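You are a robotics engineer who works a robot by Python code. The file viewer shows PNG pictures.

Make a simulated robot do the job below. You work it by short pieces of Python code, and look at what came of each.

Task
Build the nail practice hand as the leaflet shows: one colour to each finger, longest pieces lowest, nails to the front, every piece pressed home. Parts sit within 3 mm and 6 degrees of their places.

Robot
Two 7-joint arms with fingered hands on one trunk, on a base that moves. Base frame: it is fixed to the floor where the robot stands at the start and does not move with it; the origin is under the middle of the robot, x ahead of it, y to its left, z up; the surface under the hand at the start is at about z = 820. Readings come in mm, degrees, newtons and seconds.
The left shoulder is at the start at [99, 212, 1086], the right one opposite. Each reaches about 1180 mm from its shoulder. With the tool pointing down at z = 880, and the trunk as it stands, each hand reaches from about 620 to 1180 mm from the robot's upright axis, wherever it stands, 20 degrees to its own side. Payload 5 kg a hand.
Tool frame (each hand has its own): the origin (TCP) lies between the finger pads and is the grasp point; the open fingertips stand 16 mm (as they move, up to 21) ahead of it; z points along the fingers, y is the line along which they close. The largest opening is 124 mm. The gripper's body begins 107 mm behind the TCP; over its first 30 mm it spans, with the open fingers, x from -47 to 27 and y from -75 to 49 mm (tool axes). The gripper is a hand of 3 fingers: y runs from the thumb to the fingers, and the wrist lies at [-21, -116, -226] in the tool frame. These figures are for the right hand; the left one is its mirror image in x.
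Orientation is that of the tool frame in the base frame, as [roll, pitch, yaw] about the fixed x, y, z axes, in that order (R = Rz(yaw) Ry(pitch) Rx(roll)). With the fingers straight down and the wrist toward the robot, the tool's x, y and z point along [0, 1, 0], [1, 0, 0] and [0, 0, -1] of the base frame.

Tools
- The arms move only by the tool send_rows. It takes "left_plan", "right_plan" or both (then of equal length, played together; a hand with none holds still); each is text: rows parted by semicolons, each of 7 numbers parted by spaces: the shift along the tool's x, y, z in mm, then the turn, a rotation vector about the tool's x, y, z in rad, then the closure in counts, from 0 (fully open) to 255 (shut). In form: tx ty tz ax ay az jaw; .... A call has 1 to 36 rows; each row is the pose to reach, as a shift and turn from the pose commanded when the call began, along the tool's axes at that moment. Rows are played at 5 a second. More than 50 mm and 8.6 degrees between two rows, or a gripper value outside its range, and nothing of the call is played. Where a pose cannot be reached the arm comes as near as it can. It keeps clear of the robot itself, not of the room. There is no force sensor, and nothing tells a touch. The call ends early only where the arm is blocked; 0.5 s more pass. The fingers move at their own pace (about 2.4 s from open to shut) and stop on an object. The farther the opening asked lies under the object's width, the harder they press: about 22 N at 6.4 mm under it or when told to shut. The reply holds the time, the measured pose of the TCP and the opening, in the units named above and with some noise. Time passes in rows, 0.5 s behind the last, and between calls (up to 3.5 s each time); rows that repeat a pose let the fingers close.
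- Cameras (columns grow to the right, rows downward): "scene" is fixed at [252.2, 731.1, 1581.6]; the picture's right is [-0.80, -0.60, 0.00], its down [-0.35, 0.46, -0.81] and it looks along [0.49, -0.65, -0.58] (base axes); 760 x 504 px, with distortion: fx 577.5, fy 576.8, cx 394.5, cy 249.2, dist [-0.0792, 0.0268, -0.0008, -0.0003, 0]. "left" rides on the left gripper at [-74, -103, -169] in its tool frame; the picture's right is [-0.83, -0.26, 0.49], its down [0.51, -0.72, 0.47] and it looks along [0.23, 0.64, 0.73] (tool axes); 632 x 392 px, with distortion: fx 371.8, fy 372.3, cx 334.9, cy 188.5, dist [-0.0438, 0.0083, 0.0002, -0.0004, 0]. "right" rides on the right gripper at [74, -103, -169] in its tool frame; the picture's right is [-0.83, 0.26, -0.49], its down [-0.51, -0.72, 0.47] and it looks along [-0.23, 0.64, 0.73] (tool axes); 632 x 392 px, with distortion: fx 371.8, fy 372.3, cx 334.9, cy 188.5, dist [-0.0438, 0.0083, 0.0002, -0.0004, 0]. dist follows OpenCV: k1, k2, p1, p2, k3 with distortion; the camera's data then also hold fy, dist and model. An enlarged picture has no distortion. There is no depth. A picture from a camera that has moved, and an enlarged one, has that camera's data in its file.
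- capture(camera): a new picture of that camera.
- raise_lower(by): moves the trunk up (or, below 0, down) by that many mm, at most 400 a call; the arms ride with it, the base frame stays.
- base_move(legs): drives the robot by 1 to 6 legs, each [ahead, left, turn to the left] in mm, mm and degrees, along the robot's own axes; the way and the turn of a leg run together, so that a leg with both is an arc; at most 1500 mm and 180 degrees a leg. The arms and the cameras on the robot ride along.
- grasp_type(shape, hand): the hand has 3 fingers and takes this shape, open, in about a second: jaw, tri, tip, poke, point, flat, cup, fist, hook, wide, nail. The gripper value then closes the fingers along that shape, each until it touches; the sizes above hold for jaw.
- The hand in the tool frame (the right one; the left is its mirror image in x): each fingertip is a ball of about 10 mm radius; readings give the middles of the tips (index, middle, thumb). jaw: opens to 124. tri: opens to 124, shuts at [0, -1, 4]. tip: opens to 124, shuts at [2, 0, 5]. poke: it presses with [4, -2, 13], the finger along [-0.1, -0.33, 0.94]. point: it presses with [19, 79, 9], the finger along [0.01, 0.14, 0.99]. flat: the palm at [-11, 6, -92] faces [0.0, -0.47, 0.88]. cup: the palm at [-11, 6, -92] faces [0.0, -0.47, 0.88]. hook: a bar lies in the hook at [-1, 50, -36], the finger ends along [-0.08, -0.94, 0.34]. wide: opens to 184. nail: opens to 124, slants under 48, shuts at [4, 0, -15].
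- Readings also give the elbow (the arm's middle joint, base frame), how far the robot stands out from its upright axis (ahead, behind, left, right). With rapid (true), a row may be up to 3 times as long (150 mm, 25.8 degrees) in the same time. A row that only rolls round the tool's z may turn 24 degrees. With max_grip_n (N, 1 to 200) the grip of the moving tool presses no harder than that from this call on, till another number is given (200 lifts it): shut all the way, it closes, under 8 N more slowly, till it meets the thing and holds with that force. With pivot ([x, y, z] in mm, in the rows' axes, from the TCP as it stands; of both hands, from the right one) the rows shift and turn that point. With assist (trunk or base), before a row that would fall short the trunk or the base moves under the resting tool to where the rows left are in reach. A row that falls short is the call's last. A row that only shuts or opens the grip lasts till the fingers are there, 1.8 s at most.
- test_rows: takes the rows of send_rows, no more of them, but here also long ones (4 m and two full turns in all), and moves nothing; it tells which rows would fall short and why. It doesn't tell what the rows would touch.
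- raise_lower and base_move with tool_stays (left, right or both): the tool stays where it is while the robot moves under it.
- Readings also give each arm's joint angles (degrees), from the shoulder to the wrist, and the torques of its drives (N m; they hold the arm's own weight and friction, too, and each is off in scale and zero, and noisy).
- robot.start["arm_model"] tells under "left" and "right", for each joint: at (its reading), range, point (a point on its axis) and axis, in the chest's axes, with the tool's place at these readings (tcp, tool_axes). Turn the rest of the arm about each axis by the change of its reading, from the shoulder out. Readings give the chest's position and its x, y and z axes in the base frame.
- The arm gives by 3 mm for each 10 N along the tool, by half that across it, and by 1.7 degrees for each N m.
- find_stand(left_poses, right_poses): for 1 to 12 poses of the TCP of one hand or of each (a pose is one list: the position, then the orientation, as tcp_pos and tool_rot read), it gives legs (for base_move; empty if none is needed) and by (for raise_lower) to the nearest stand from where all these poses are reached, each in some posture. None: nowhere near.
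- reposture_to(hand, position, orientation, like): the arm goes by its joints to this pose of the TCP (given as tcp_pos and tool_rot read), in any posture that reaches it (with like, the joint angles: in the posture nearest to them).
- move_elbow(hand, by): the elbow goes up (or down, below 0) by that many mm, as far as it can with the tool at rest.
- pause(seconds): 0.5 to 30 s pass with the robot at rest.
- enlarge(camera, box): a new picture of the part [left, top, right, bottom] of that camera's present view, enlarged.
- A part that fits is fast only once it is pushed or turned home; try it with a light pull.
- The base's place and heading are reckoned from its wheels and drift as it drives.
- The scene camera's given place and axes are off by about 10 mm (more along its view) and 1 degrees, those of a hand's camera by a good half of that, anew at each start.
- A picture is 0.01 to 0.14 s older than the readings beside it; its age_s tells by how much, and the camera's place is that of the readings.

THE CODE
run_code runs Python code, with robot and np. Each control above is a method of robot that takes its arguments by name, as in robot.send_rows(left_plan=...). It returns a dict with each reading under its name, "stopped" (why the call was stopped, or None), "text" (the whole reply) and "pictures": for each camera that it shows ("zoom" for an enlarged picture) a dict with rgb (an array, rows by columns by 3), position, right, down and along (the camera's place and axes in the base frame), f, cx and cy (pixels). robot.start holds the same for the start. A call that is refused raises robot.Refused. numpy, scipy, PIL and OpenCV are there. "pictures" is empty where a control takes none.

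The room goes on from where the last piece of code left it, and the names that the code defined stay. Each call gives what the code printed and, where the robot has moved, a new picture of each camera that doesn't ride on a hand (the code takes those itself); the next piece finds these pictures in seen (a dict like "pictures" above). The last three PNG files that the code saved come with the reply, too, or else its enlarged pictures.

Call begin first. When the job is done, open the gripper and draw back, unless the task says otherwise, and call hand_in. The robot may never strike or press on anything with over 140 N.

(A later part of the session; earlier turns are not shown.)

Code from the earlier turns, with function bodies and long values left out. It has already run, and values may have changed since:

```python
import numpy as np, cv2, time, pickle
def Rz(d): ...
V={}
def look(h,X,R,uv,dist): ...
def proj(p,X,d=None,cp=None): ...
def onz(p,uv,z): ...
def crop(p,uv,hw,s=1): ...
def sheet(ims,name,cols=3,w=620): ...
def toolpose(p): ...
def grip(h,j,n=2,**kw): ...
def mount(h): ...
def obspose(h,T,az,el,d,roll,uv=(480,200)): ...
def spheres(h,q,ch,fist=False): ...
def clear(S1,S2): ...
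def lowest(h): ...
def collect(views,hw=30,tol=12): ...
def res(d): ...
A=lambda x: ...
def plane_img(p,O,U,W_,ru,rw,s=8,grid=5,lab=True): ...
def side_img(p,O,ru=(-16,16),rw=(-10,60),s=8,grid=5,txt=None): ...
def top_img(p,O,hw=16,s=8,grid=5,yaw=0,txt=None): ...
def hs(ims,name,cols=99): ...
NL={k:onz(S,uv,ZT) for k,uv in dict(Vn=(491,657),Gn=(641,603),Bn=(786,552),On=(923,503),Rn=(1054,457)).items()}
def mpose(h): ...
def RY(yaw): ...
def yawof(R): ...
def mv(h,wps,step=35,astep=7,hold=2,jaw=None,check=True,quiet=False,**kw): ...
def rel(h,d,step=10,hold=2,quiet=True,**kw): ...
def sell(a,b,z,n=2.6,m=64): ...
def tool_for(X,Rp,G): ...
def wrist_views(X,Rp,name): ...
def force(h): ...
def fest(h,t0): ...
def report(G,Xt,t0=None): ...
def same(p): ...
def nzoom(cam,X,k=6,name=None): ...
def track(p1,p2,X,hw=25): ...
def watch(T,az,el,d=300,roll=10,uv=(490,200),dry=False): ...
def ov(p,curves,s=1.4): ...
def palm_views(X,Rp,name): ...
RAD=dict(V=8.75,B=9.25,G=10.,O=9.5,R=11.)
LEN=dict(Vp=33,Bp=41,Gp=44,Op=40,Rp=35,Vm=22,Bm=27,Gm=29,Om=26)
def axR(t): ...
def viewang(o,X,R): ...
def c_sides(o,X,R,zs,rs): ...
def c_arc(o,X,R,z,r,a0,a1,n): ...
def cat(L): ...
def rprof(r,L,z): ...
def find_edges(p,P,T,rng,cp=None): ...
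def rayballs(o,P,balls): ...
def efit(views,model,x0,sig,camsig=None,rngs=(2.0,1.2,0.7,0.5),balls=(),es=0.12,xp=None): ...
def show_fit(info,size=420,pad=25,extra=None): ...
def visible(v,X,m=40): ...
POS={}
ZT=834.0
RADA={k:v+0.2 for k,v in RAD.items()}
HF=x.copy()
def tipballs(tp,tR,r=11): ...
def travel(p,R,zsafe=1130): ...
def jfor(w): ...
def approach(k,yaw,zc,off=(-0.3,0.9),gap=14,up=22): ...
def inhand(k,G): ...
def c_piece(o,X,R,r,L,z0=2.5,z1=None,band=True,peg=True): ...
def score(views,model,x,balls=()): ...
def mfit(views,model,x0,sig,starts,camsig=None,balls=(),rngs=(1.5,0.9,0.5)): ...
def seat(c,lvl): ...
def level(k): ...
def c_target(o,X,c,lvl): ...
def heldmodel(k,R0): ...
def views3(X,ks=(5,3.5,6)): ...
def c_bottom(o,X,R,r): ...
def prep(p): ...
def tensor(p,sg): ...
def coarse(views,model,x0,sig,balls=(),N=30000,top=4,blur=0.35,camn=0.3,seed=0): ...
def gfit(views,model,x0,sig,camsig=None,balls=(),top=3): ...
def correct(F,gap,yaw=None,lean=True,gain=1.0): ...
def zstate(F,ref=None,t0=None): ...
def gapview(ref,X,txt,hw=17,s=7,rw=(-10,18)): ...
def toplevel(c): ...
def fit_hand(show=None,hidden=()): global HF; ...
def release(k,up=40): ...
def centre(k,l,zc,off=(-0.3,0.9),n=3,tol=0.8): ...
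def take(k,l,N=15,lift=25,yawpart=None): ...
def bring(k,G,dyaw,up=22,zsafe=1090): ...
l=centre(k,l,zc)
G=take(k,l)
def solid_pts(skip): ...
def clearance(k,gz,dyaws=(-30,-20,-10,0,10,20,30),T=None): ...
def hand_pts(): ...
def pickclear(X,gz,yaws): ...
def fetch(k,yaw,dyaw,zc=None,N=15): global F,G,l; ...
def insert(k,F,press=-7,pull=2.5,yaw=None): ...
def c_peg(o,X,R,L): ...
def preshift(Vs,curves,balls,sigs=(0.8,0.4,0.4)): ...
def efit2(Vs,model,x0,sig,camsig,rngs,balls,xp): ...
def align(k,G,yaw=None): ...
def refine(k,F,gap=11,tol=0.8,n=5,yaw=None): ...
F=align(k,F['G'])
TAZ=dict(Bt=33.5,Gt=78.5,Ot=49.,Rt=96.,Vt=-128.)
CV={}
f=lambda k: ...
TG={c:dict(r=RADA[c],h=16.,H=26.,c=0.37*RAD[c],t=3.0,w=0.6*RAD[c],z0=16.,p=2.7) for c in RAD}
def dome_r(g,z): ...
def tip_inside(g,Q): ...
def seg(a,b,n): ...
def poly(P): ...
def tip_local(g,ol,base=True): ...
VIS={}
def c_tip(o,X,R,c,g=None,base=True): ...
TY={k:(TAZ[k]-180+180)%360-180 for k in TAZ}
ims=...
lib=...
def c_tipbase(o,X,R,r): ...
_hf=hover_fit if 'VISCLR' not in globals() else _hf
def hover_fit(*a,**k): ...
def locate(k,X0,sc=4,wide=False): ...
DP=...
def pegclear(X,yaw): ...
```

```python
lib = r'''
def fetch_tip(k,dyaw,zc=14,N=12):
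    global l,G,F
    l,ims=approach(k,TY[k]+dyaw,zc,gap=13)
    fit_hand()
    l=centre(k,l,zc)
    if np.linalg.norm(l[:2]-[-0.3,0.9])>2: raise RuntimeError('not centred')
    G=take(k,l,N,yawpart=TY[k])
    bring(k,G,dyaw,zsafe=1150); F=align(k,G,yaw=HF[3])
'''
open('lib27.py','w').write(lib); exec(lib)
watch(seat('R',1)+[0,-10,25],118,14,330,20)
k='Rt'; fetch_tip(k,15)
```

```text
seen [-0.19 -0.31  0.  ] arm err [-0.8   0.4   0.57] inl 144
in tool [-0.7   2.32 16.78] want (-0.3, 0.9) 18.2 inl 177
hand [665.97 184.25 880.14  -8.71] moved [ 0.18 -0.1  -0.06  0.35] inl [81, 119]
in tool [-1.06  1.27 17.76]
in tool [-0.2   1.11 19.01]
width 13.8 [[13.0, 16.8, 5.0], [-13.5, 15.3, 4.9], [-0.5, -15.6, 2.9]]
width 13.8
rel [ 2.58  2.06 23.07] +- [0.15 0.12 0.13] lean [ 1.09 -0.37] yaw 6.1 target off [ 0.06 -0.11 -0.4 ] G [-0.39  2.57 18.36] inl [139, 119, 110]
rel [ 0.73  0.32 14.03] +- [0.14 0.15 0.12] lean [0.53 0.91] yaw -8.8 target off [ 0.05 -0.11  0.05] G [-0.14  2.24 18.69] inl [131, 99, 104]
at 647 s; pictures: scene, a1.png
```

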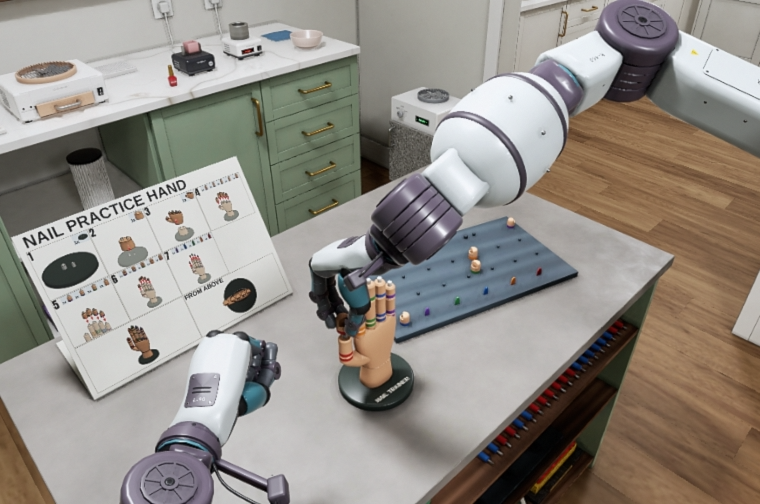

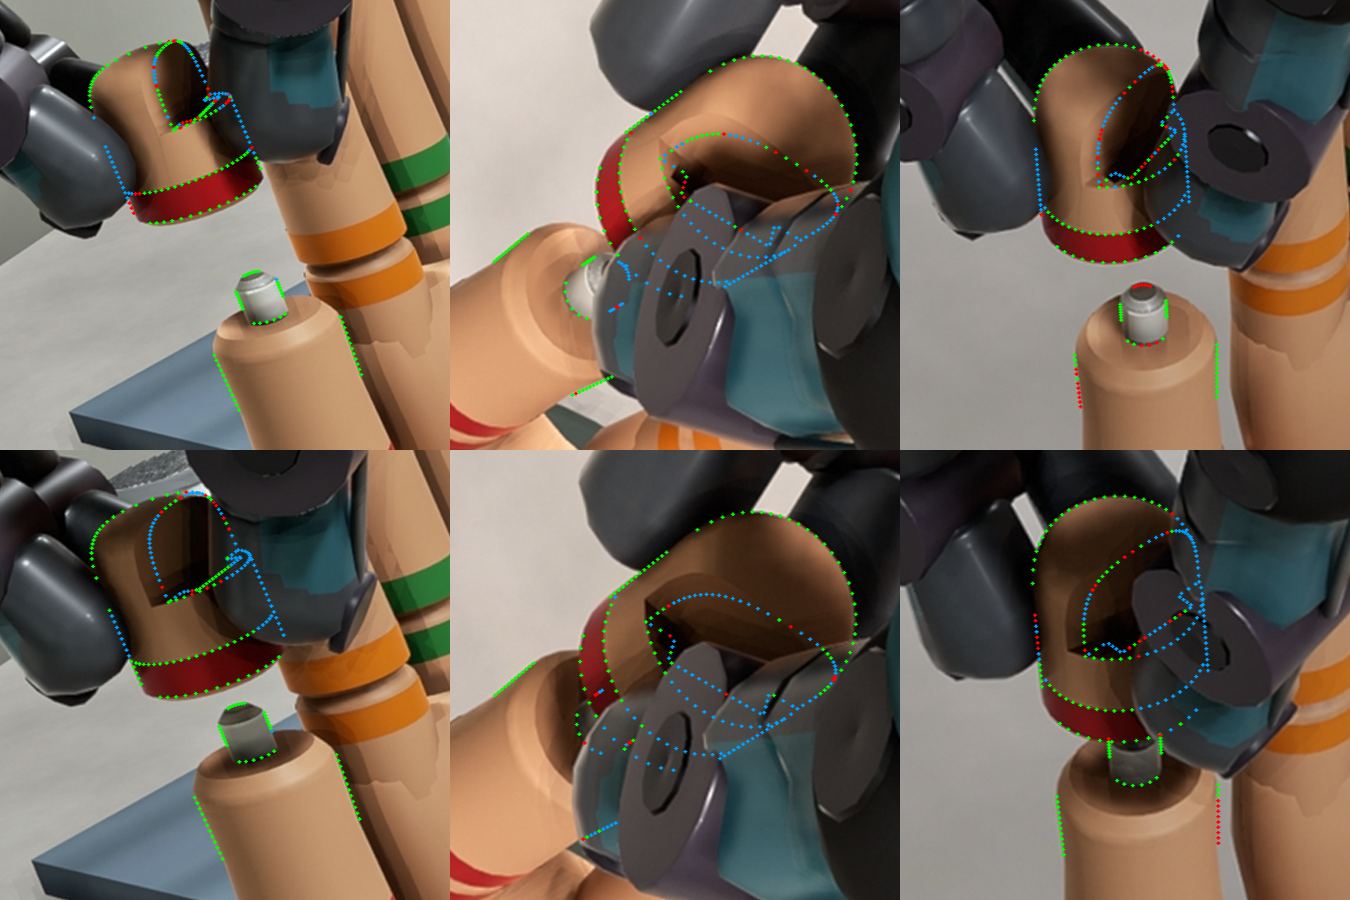

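```python
lib = r'''
def bright(im,g=0.55): return (255*np.clip(im/255.*1.25,0,1)**g).astype(np.uint8)
def tip_feat(o,X,R,c):
    g=TG[c]; ol=R.T@(o-X); P,T,ok=tip_local(g,ol); n0=len(P)-40-22-14-14
    P,T=P[n0:],T[n0:]; d=ol-P; d/=np.linalg.norm(d,axis=1)[:,None]; s=np.arange(0.5,30,0.5)
    m=~tip_inside(g,P[:,None]+s[None,:,None]*d[:,None]).any(1)
    return X+P[m]@R.T,T[m]@R.T
def yawscan(info,X,R,c,balls=(),rng=np.arange(-24,24.1,1)):
    out=[]
    for f in info:
        p=f['p']; Tn=tensor2(p); o=f['cp'][0]; row=[]
        for a in rng:
            P,T=tip_feat(o,X,R@Rz(a),c)
            if len(balls): m=~rayballs(o,P,balls); P,T=P[m],T[m]
            uv=proj(p,P,cp=f['cp']); t=proj(p,P+0.1*T,cp=f['cp'])-uv; t/=np.linalg.norm(t,axis=1)[:,None]+1e-12; n=np.c_[-t[:,1],t[:,0]]
            v=cv2.remap(Tn,uv[None,:,0].astype(np.float32),uv[None,:,1].astype(np.float32),cv2.INTER_LINEAR)[0]
            row.append(np.clip(2*(v[:,0]*n[:,0]**2+2*v[:,1]*n[:,0]*n[:,1]+v[:,2]*n[:,1]**2)-v[:,0]-v[:,2],0,1).sum())
        out.append(row)
    out=A(out); print('yaw scan peaks',[rng[np.argmax(r)] for r in out],'all',rng[np.argmax(out.sum(0))],np.round(out.sum(0)[::2]))
    return rng[np.argmax(out.sum(0))]
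def tensor2(p):
    L=cv2.GaussianBlur(np.log(p['rgb'].astype(np.float32)+8),(0,0),1.2); gx=cv2.Sobel(L,cv2.CV_32F,1,0)/8; gy=cv2.Sobel(L,cv2.CV_32F,0,1)/8
    m=np.sqrt((gx*gx+gy*gy).sum(2)); w=np.clip((m-0.01)/0.06,0,1)/(m*m+1e-9)
    return cv2.GaussianBlur(np.dstack([(gx*gx).sum(2)*w,(gx*gy).sum(2)*w,(gy*gy).sum(2)*w]),(0,0),1.0)
def show_tip(info,X,R,c,size=600,hw_mm=17):
    ims=[];raw=[]
    for f in info:
        p=f['p']; cc=proj(p,X+R@[0,0,16],cp=f['cp']); hw=hw_mm*p['f']/np.linalg.norm(X-f['cp'][0]); s=size/2/hw
        im=bright(cv2.resize(crop(p,cc,hw,s),(size,size))); raw.append(im.copy())
        for u in (proj(p,tip_feat(f['cp'][0],X,R,c)[0],cp=f['cp'])-cc)*s+size/2: cv2.circle(im,tuple(int(v) for v in np.round(u*16)),22,(0,255,0),-1,cv2.LINE_AA,4)
        ims.append(im)
    return raw+ims
'''
open('lib28.py','w').write(lib); exec(lib)
Gp0=G
correct(F,15,yaw=-8.8+15,lean=False)
tp,tR=mpose('right'); G1=dict(p=F['G']['p'],R=F['G']['R']@Rz(-15))
F=hover_fit(k,G1,Xt0=F['Xt'])
tp,tR=mpose('right'); a=yawscan(F['info'],F['Xh'],F['Rh'],k[0],tipballs(tp,tR,9))
sheet(show_tip(F['info'],F['Xh'],F['Rh'],k[0]),'a1.png',3,600)
```

```text
rel [-1.02  0.23 13.66] +- [0.13 0.13 0.13] lean [0.12 1.49] yaw -7.6 target off [-0.19  0.09 -0.33] G [-0.11  2.3  18.62] inl [152, 119, 142]
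yaw scan peaks [np.float64(8.0), np.float64(-1.0), np.float64(13.0)] all 14.0 [56. 56. 57. 58. 59. 59. 58. 56. 55. 58. 65. 77. 84. 75. 70. 75. 83. 87. 89. 90. 89. 86. 85. 83. 81.]
at 649 s; pictures: scene, a1.png
```

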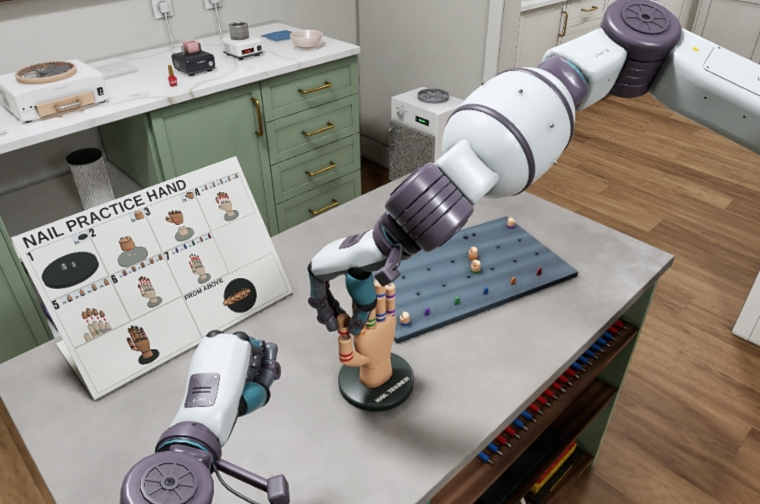

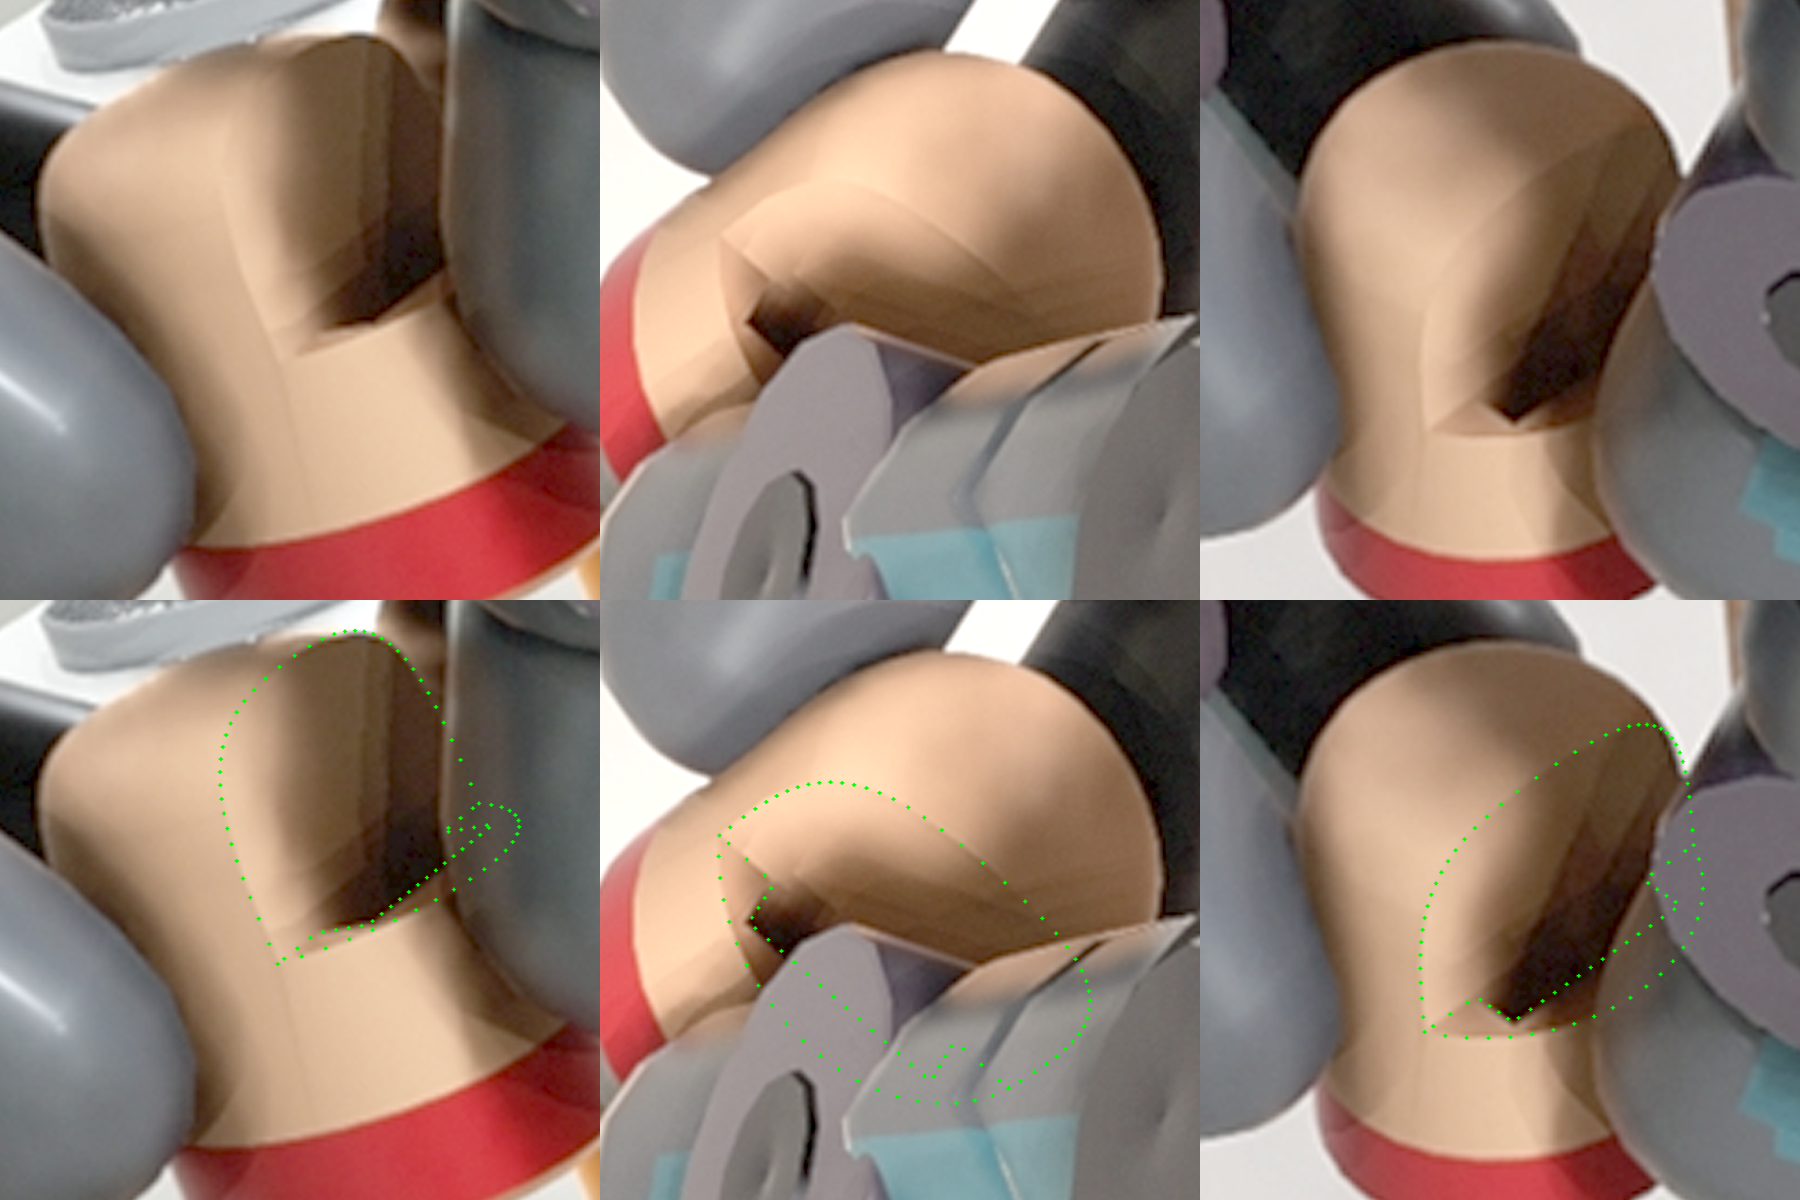

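```python
src=open('lib24.py').read().split('def align')[0].replace('def hover_fit','def _hf').replace('[1.5,1.5,1.5,3,3,5]','[1.5,1.5,1.5,3,3,1.5]').replace('[2,2,2,4,4,6]','[2,2,2,4,4,1.5]')
exec(src)
correct(F,12.5,yaw=HF[3],gain=0.6); F=hover_fit(k,F['G'],Xt0=F['Xt'])
F=refine(k,F); sheet(show_tip(F['info'],F['Xh'],F['Rh'],k[0],400)[3:]+show_fit(F['info'],400),'a1.png',3,400); ok=insert(k,F,press=-6.5,pull=2.3)
```

```text
rel [-0.48 -0.67 12.47] +- [0.13 0.12 0.15] lean [-0.04 -0.4 ] yaw -8.4 target off [ 0.   -0.15 -0.  ] G [-0.27  2.58 19.05] inl [147, 113, 145]
rel [ 0.25  0.1  11.28] +- [0.13 0.13 0.13] lean [ 0.12 -0.35] yaw -8.3 target off [ 0.03 -0.07 -0.01] G [-0.37  2.7  19.27] inl [149, 110, 134]
cmd [ 0.16 -1.05  8.87] meas [0.17 0.13 8.42] F [-0. -0. -0.]
cmd [ 0.16 -1.05  5.87] meas [-0.24  0.22  6.93] F [-0.1  0.8  0.1]
cmd [ 0.16 -1.05  2.87] meas [ 0.79 -0.03  5.18] F [1.2 0.5 1.7]
cmd [ 0.16 -1.05 -0.13] meas [-0.23 -0.15  4.28] F [2.5 1.2 3.7]
BLOCKED
at 654 s; pictures: scene, a1.png, a2.png
```

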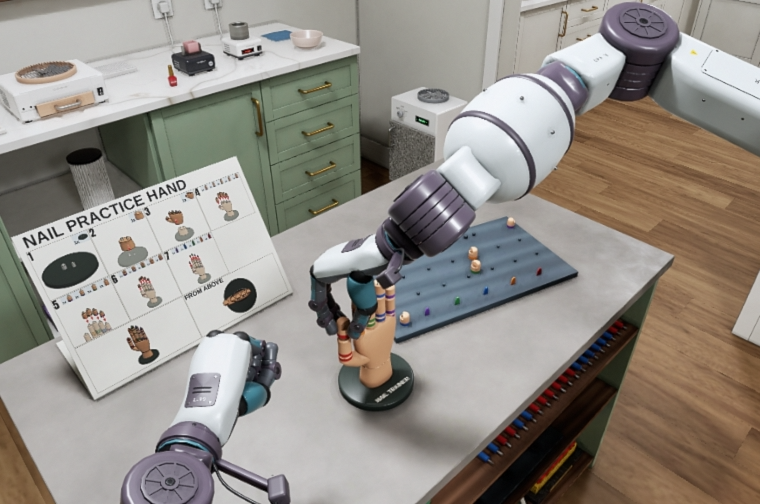

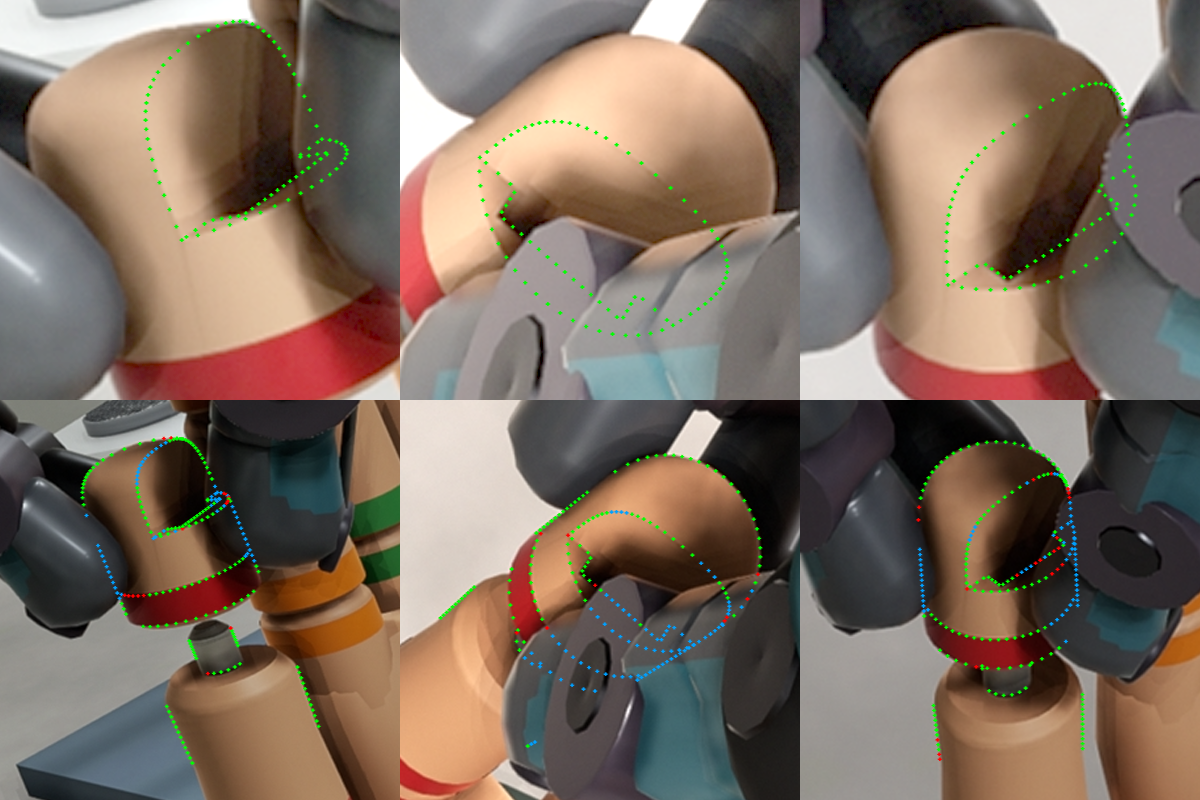

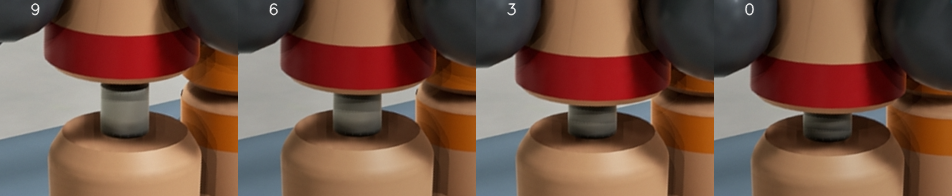

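```python
tp,tR=mpose('right')
sheet([nzoom('left',tp+[0,0,35],2.2),nzoom('right',tp+[0,-15,10],1.8),nzoom('scene',tp+[0,-10,25],6)],'a1.png',3,632)
F2=hover_fit(k,F['G'],Xt0=F['Xt']); sheet(show_fit(F2['info'],500),'a2.png',3,500)
```

```text
rel [-0.08  0.13  5.1 ] +- [0.16 0.15 0.15] lean [ 1.32 -3.68] yaw -7.2 target off [ 0.05 -0.02 -0.03] G [ 0.34  2.81 18.42] inl [124, 108, 124]
at 654 s; pictures: a1.png, a2.png
```

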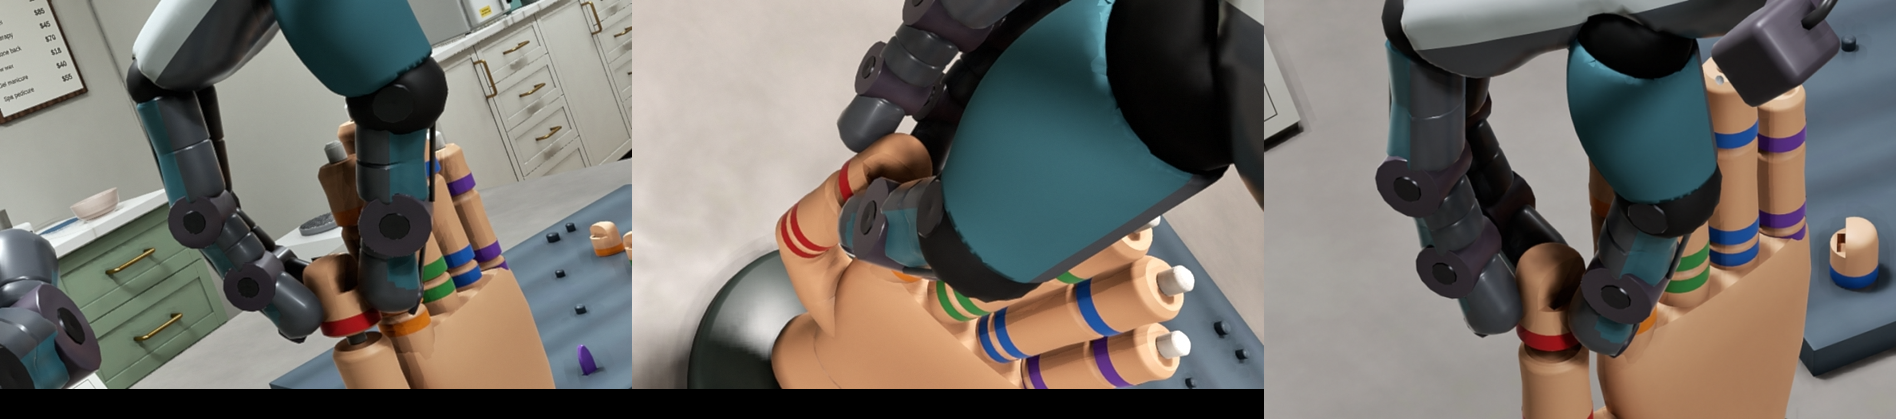

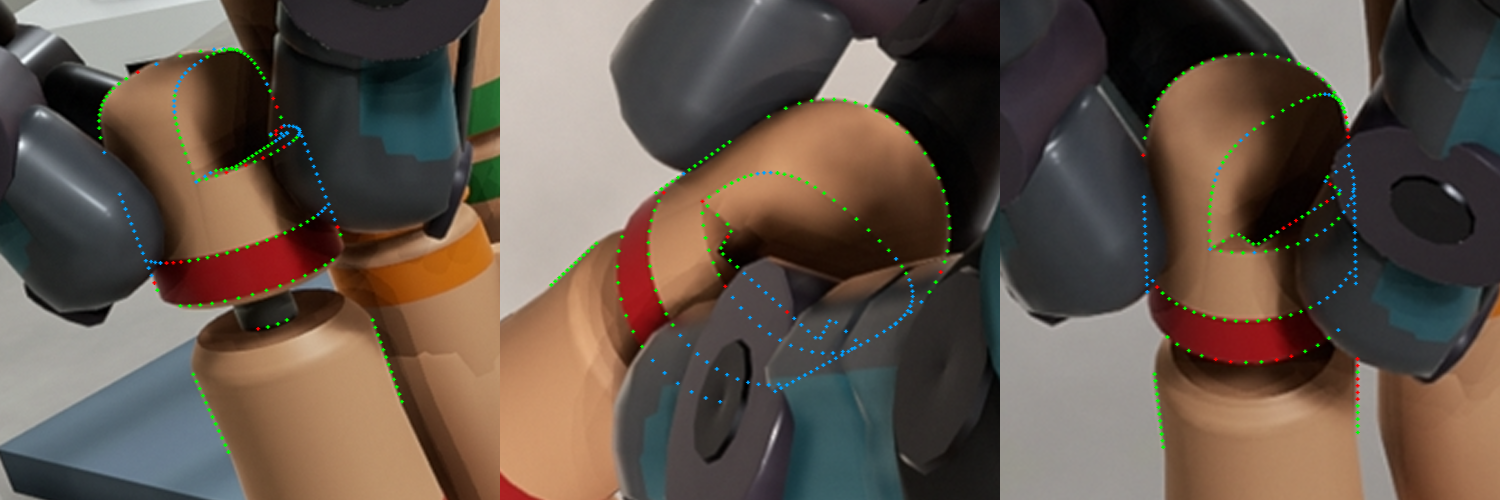

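```python
lib = r'''
def finish(k,F,z,press=-7,pull=2.3):
    t0=force('right')[1]; ref=nzoom('left',F['Xt']+[0,0,4],6); gv=lambda t:gapview(ref,F['Xt'],t,s=7); ims=[gv('start')]
    rel('right',[0,0,press-z],step=1.2,hold=4); Xb=zstate(F,None,t0); ims.append(gv('press'))
    rel('right',[0,0,-press],step=1.5); Xb=zstate(F,None,t0)
    if pull:
        rel('right',[0,0,pull],step=1); Xb=zstate(F,None,t0); ims.append(gv('pull'))
        rel('right',[0,0,-pull-1.0],step=1); zstate(F,None,t0); ims.append(gv('down'))
    hs(ims,'a2.png')
'''
open('lib29.py','w').write(lib); exec(lib)
rel('right',[-0.4,1.2,1.5],step=0.7,hold=3); zstate(F)
rel('right',[0,0,-1.5],step=0.7,hold=3); zstate(F)
F2=hover_fit(k,F2['G'],Xt0=F['Xt']); sheet(show_fit(F2['info'],500),'a1.png',3,500)
```

```text
cmd [-0.24  0.15  1.37] meas [-0.49  0.39  4.22] F 
cmd [-0.24  0.15 -0.13] meas [-0.64  1.46  3.79] F 
rel [-0.22  0.25  4.01] +- [0.15 0.15 0.43] lean [ 0.59 -2.7 ] yaw -7.1 target off [-0.04  0.17 -0.  ] G [-0.04  3.16 18.9 ] inl [126, 107, 125]
at 657 s; pictures: scene, a1.png
```

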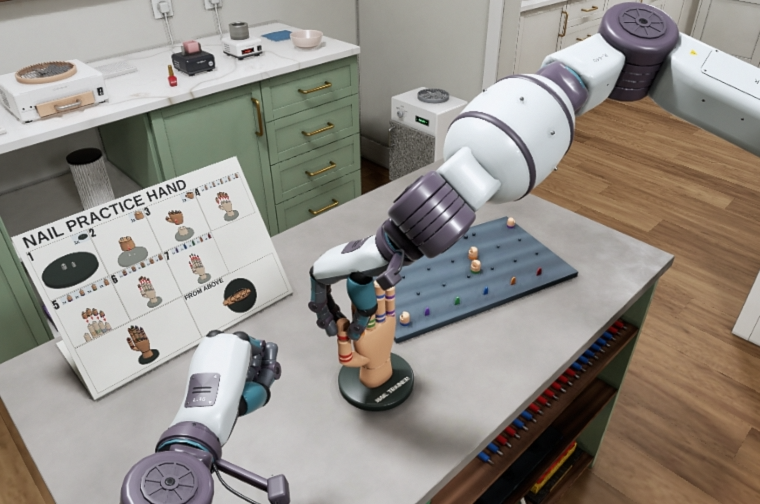

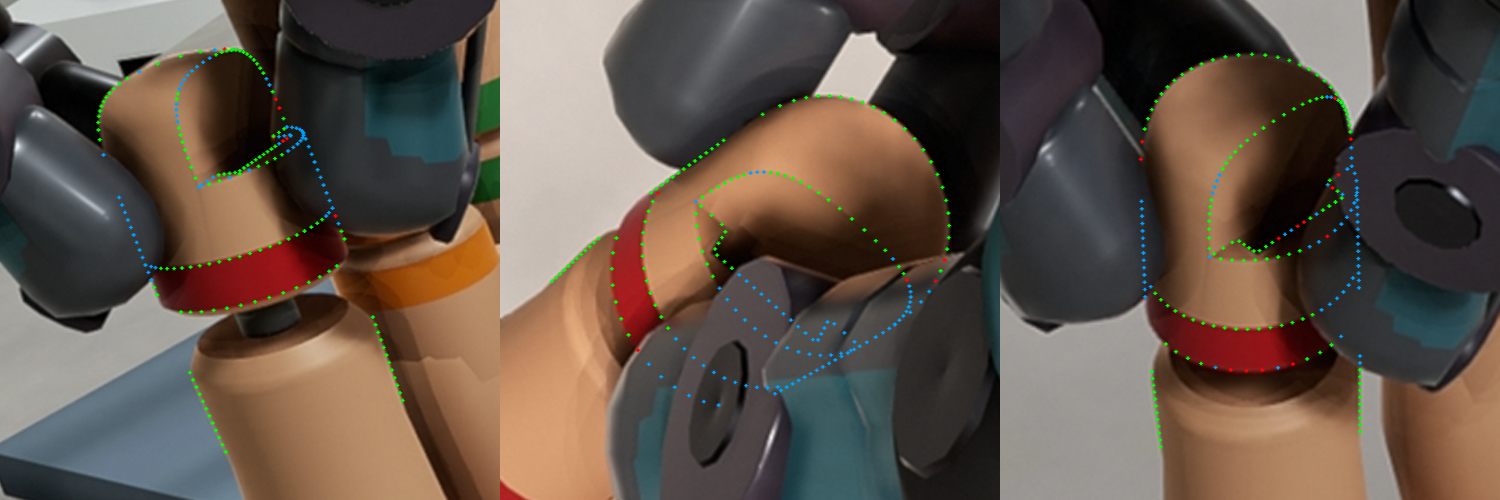

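```python
ref=nzoom('left',F['Xt']+[0,0,4],6); gv=lambda t:gapview(ref,F['Xt'],t,s=7); ims=[gv('start')]
for dz in [3,2,2,3,4]:
    rel('right',[0,0,dz],step=1.2); zstate(F); ims.append(gv('+%g'%dz))
hs(ims,'a2.png')
rel('right',[0,0,6],step=3); rel('right',[0,0,-2],step=1.5,hold=3)
F=hover_fit(k,F2['G'],wide=True); sheet(show_fit(F['info'],500),'a1.png',3,500)
```

```text
cmd [-0.24  0.15  2.87] meas [-0.99  1.    3.61] F 
cmd [-0.24  0.15  4.87] meas [-0.57  0.96  7.15] F 
cmd [-0.24  0.15  6.87] meas [-1.54  0.64  6.97] F 
cmd [-0.24  0.15  9.87] meas [-0.49  0.32 10.2 ] F 
cmd [-0.24  0.15 13.87] meas [-0.63 -0.46 14.69] F 
rel [-1.49  1.74 20.14] +- [0.14 0.12 0.12] lean [ 0.44 -0.84] yaw -8.5 target off [-0.31 -0.33 -0.93] G [-0.11  2.6  18.59] inl [146, 118, 148]
at 664 s; pictures: scene, a2.png, a1.png
```

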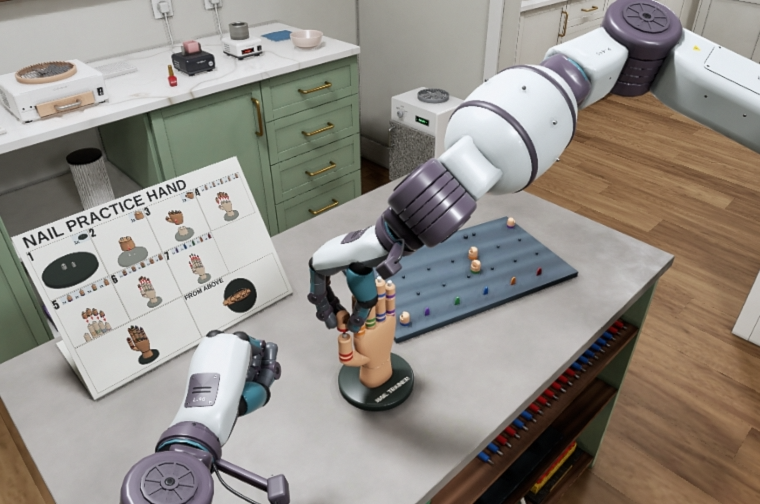

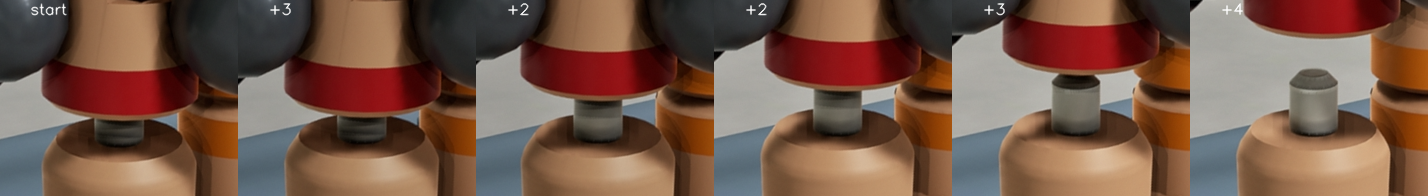

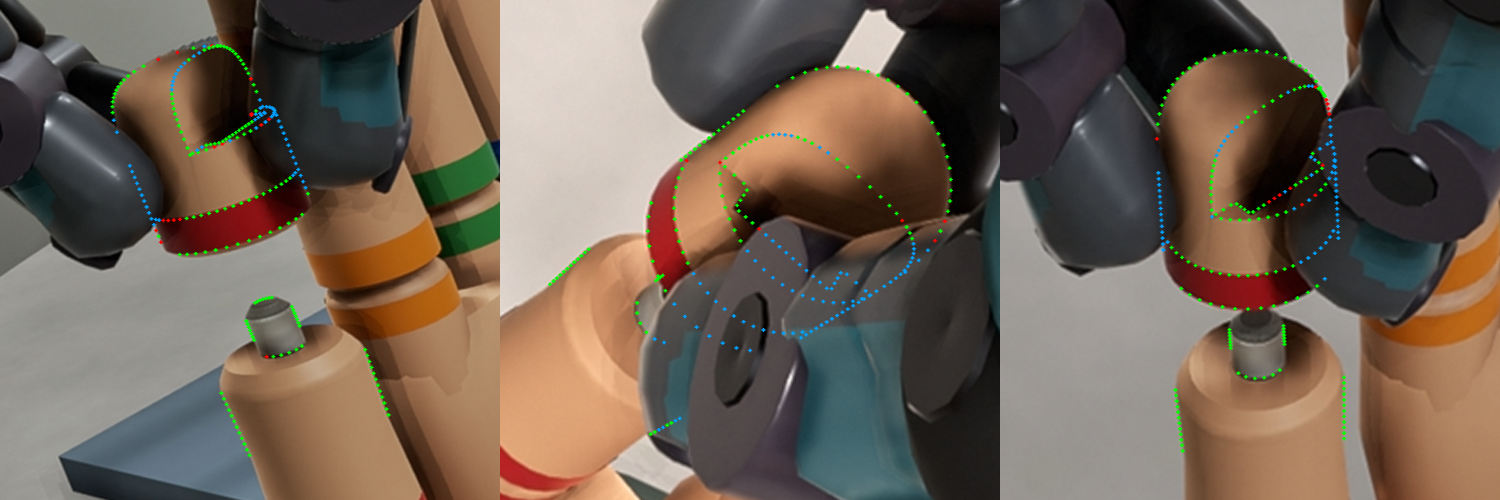

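```python
correct(F,13,yaw=HF[3],gain=0.7); F=hover_fit(k,F['G'],Xt0=F['Xt']); F=refine(k,F,tol=0.7)
d=F['Xh']-F['Xt']; rel('right',[-0.5*d[0],-0.5*d[1],9-d[2]],step=1.5); t0=force('right')[1]; zstate(F,None,t0)
ref=nzoom('left',F['Xt']+[0,0,4],6); ims=[gv('9')]; z=9
for dz,dy in [(-3,0.2),(-3,0.4),(-3,0.5),(-2,0.6)]:
    rel('right',[0,dy,dz],step=1.5); z+=dz; zstate(F,None,t0); ims.append(gv('%g'%z))
hs(ims,'a2.png')
```

```text
rel [ 0.83  0.27 12.94] +- [0.14 0.12 0.14] lean [ 0.49 -0.16] yaw -8.8 target off [ 0.15 -0.16  0.07] G [-0.05  2.38 18.51] inl [146, 106, 139]
rel [ 0.16 -0.28 11.82] +- [0.15 0.12 0.14] lean [ 0.21 -0.16] yaw -9.0 target off [ 0.06 -0.03 -0.09] G [ 0.07  2.21 18.17] inl [146, 108, 132]
cmd [-0.27 -0.55  8.57] meas [-1.22 -0.46  8.47] F [-0. -0. -0.]
cmd [-0.27 -0.35  5.57] meas [-0.69 -0.01  7.12] F [2.7 1.  0.8]
cmd [-0.27  0.05  2.57] meas [-1.03  1.05  5.94] F [3.  0.9 2.3]
cmd [-0.27  0.55 -0.43] meas [-0.56  1.63  3.9 ] F [3.4 1.4 4.4]
cmd [-0.27  1.15 -2.43] meas [-0.59  2.2   1.5 ] F [3.8 1.9 6. ]
at 672 s; pictures: scene, a2.png
```

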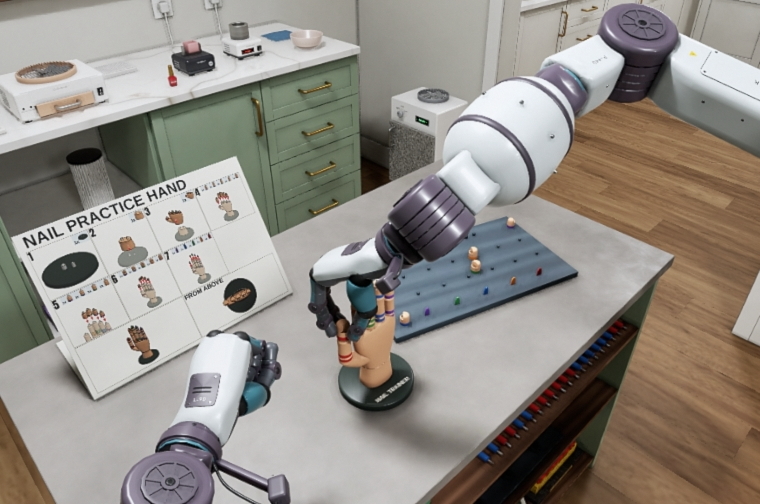

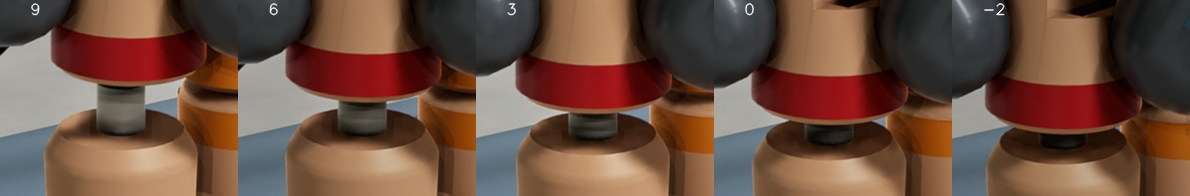

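```python
ims=[]
for dz,dy in [(-2,0.3),(-2,0.2),(-2,0),(-1.5,0)]:
    rel('right',[0,dy,dz],step=1.0,hold=3); z+=dz; zstate(F,None,t0); ims.append(gv('%g'%z))
hs(ims,'a2.png')
sheet([nzoom('scene',HF[:3]+[0,20,30],3.5)],'a1.png',1,760)
```

```text
cmd [-0.27  1.45 -4.43] meas [-0.67  2.83  1.48] F [6.1 3.1 5.4]
cmd [-0.27  1.65 -6.43] meas [-0.94  2.36 -2.58] F [4.6 2.1 4.9]
cmd [-0.27  1.65 -8.43] meas [ 0.04  2.86 -1.34] F [4.2 3.4 6.6]
cmd [-0.27  1.65 -9.93] meas [-0.78  3.77 -2.39] F [5.2 4.6 8. ]
at 677 s; pictures: scene, a2.png, a1.png
```

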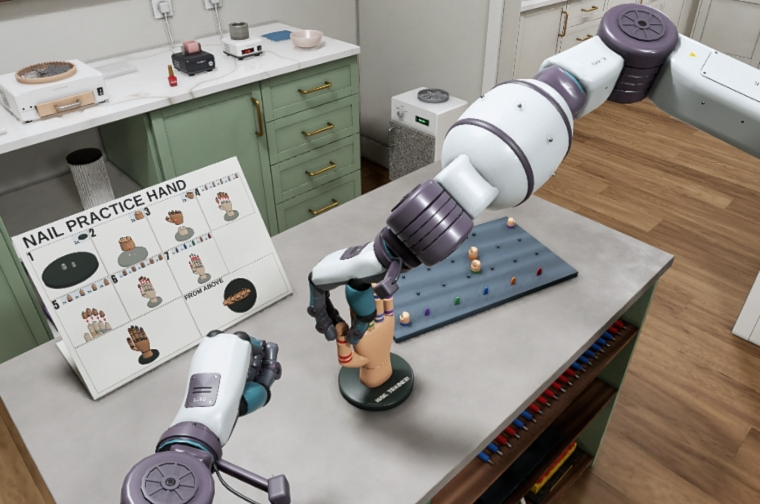

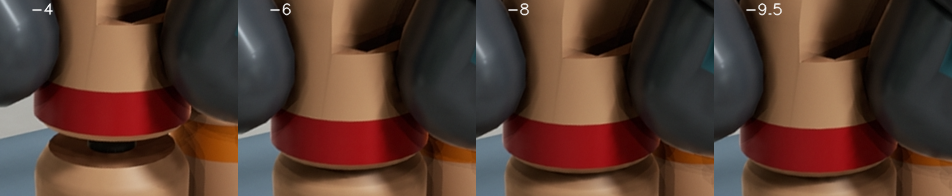

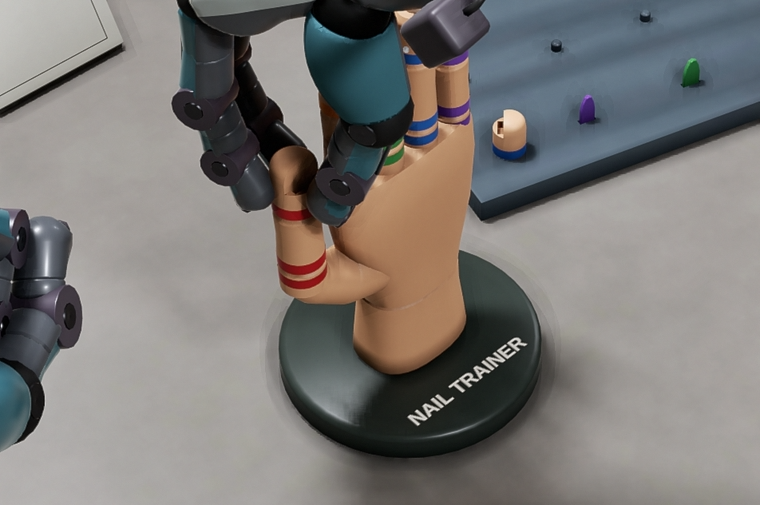

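```python
ims=[]
for dz,dy in [(5,-0.7),(4.7,-1.2),(2.3,-0.3),(-3.0,0.2)]:
    rel('right',[0,dy,dz],step=1.2,hold=3); z+=dz; zstate(F,None,t0); ims.append(gv('%g'%z))
hs(ims,'a2.png')
```

```text
cmd [-0.27  0.95 -4.93] meas [ 0.07  2.12 -1.13] F [2.4 1.4 4. ]
cmd [-0.27 -0.25 -0.23] meas [-1.56  0.1   0.07] F [ 0.1 -1.  -0.8]
cmd [-0.27 -0.55  2.07] meas [-0.35  0.92  1.15] F [-0.7 -2.5 -2.8]
cmd [-0.27 -0.35 -0.93] meas [-0.75  0.82 -0.05] F [ 0.8  0.6 -0.2]
at 683 s; pictures: scene, a2.png
```

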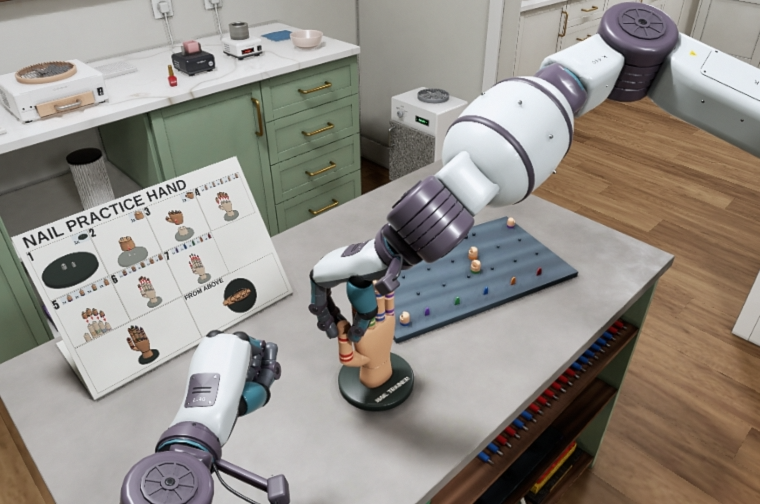

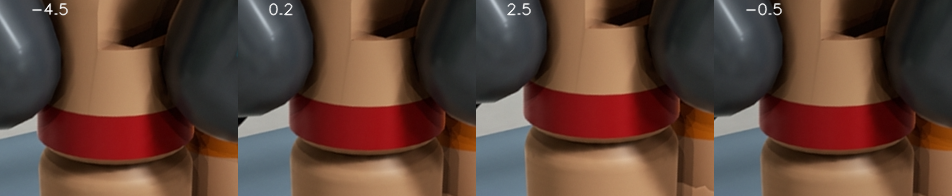

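```python
lib = r'''
TPOSE={}
def fit_tip(c,Vs=None,camsig=None):
    X0=seat(c,2)-[0,0,0.8]; VIS.clear()
    if Vs is None: Vs=[nzoom('left',X0+[0,0,14],6),nzoom('scene',X0+[0,0,14],6)]; camsig=[.7,.3]
    for i,p in enumerate(Vs): p['key']=i
    model=lambda x,o,p:c_tip(o,x[:3],axR(x[4:6])@Rz(x[3]),c)
    x0=np.r_[X0,HF[3],0,0]; d=coarse(Vs,model,x0,[1,1,.6,2.5,.3,.3],N=8000,top=1)[0]
    x,cov,info=efit2(Vs,model,x0+d,[1.5,1.5,1,4,.7,.7],camsig,(0.9,0.6,0.45),(),x0)
    print(c,'tip off',x[:3]-X0,'turn vs palm %.1f'%(x[3]-HF[3]),'tilt',x[4:],'inl',[int(f['inl'].sum()) for f in info])
    TPOSE[c]=(Rz(-HF[3])@(x[:3]-HF[:3]),x[3]-HF[3])
    return show_fit(info,450)
'''
open('lib30.py','w').write(lib); exec(lib)
release(k); rel('right',[0,0,90],step=25,hold=0)
travel([720,-250,1000],RY(-10))
sheet(fit_hand()+fit_tip('R'),'a1.png',4,450)
xs=[(x,y) for x in range(660,820,10) for y in range(-330,-40,10)]
oth=DP+[POS[k] for k in ['Gt','Ot','Vt']]+[A(v) for v in NL.values()]
U=Rz(-26.5); c0=A([692.5,84.3,0])
ok=[(round(min(np.hypot(x-d[0],y-d[1]) for d in oth)),x,y) for x,y in xs if 25<(U.T@(A([x,y,0])-c0))[0]<215 and -(U.T@(A([x,y,0])-c0))[1]<420]
print(sorted(ok)[::-1][:40]); print(np.round(DP))
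```

```text
hand [666.06 184.51 880.17  -7.61] moved [ 0.1   0.25 -0.03  1.1 ] inl [71, 105]
R tip off [ 0.37 -0.98 -1.41] turn vs palm -0.3 tilt [0.16 0.1 ] inl [157, 170]
[(77, 790, -200), (76, 780, -210), (74, 780, -200), (74, 780, -220), (69, 770, -200), (68, 790, -190), (66, 770, -210), (64, 800, -180), (64, 780, -190), (64, 770, -220), (64, 770, -230), (64, 770, -240), (63, 740, -300), (62, 770, -190), (61, 760, -190), (60, 760, -200), (59, 790, -180), (59, 740, -290), (58, 750, -280), (58, 730, -320), (57, 760, -210), (57, 760, -260), (57, 750, -190), (56, 800, -170), (55, 780, -180), (55, 760, -250), (55, 740, -180), (55, 730, -310), (55, 720, -330), (54, 760, -220), (54, 760, -230), (54, 760, -240), (53, 750, -270), (53, 730, -180), (53, 730, -290), (53, 730, -300), (52, 770, -180), (52, 750, -180), (52, 750, -200), (51, 790, -170)]
[[ 837. -128.  838.]
 [ 815.  -18.  838.]
 [ 788.  -74.  838.]
 [ 760. -129.  838.]
 [ 732.  -47.  838.]
 [ 704. -101.  838.]
 [ 648. -212.  838.]
 [ 677. -296.  838.]
 [ 621. -267.  838.]
 [ 593. -323.  838.]
 [ 847. -108.  838.]
 [ 677. -158.  838.]
 [ 706. -242.  838.]]
at 692 s; pictures: scene, a1.png
```

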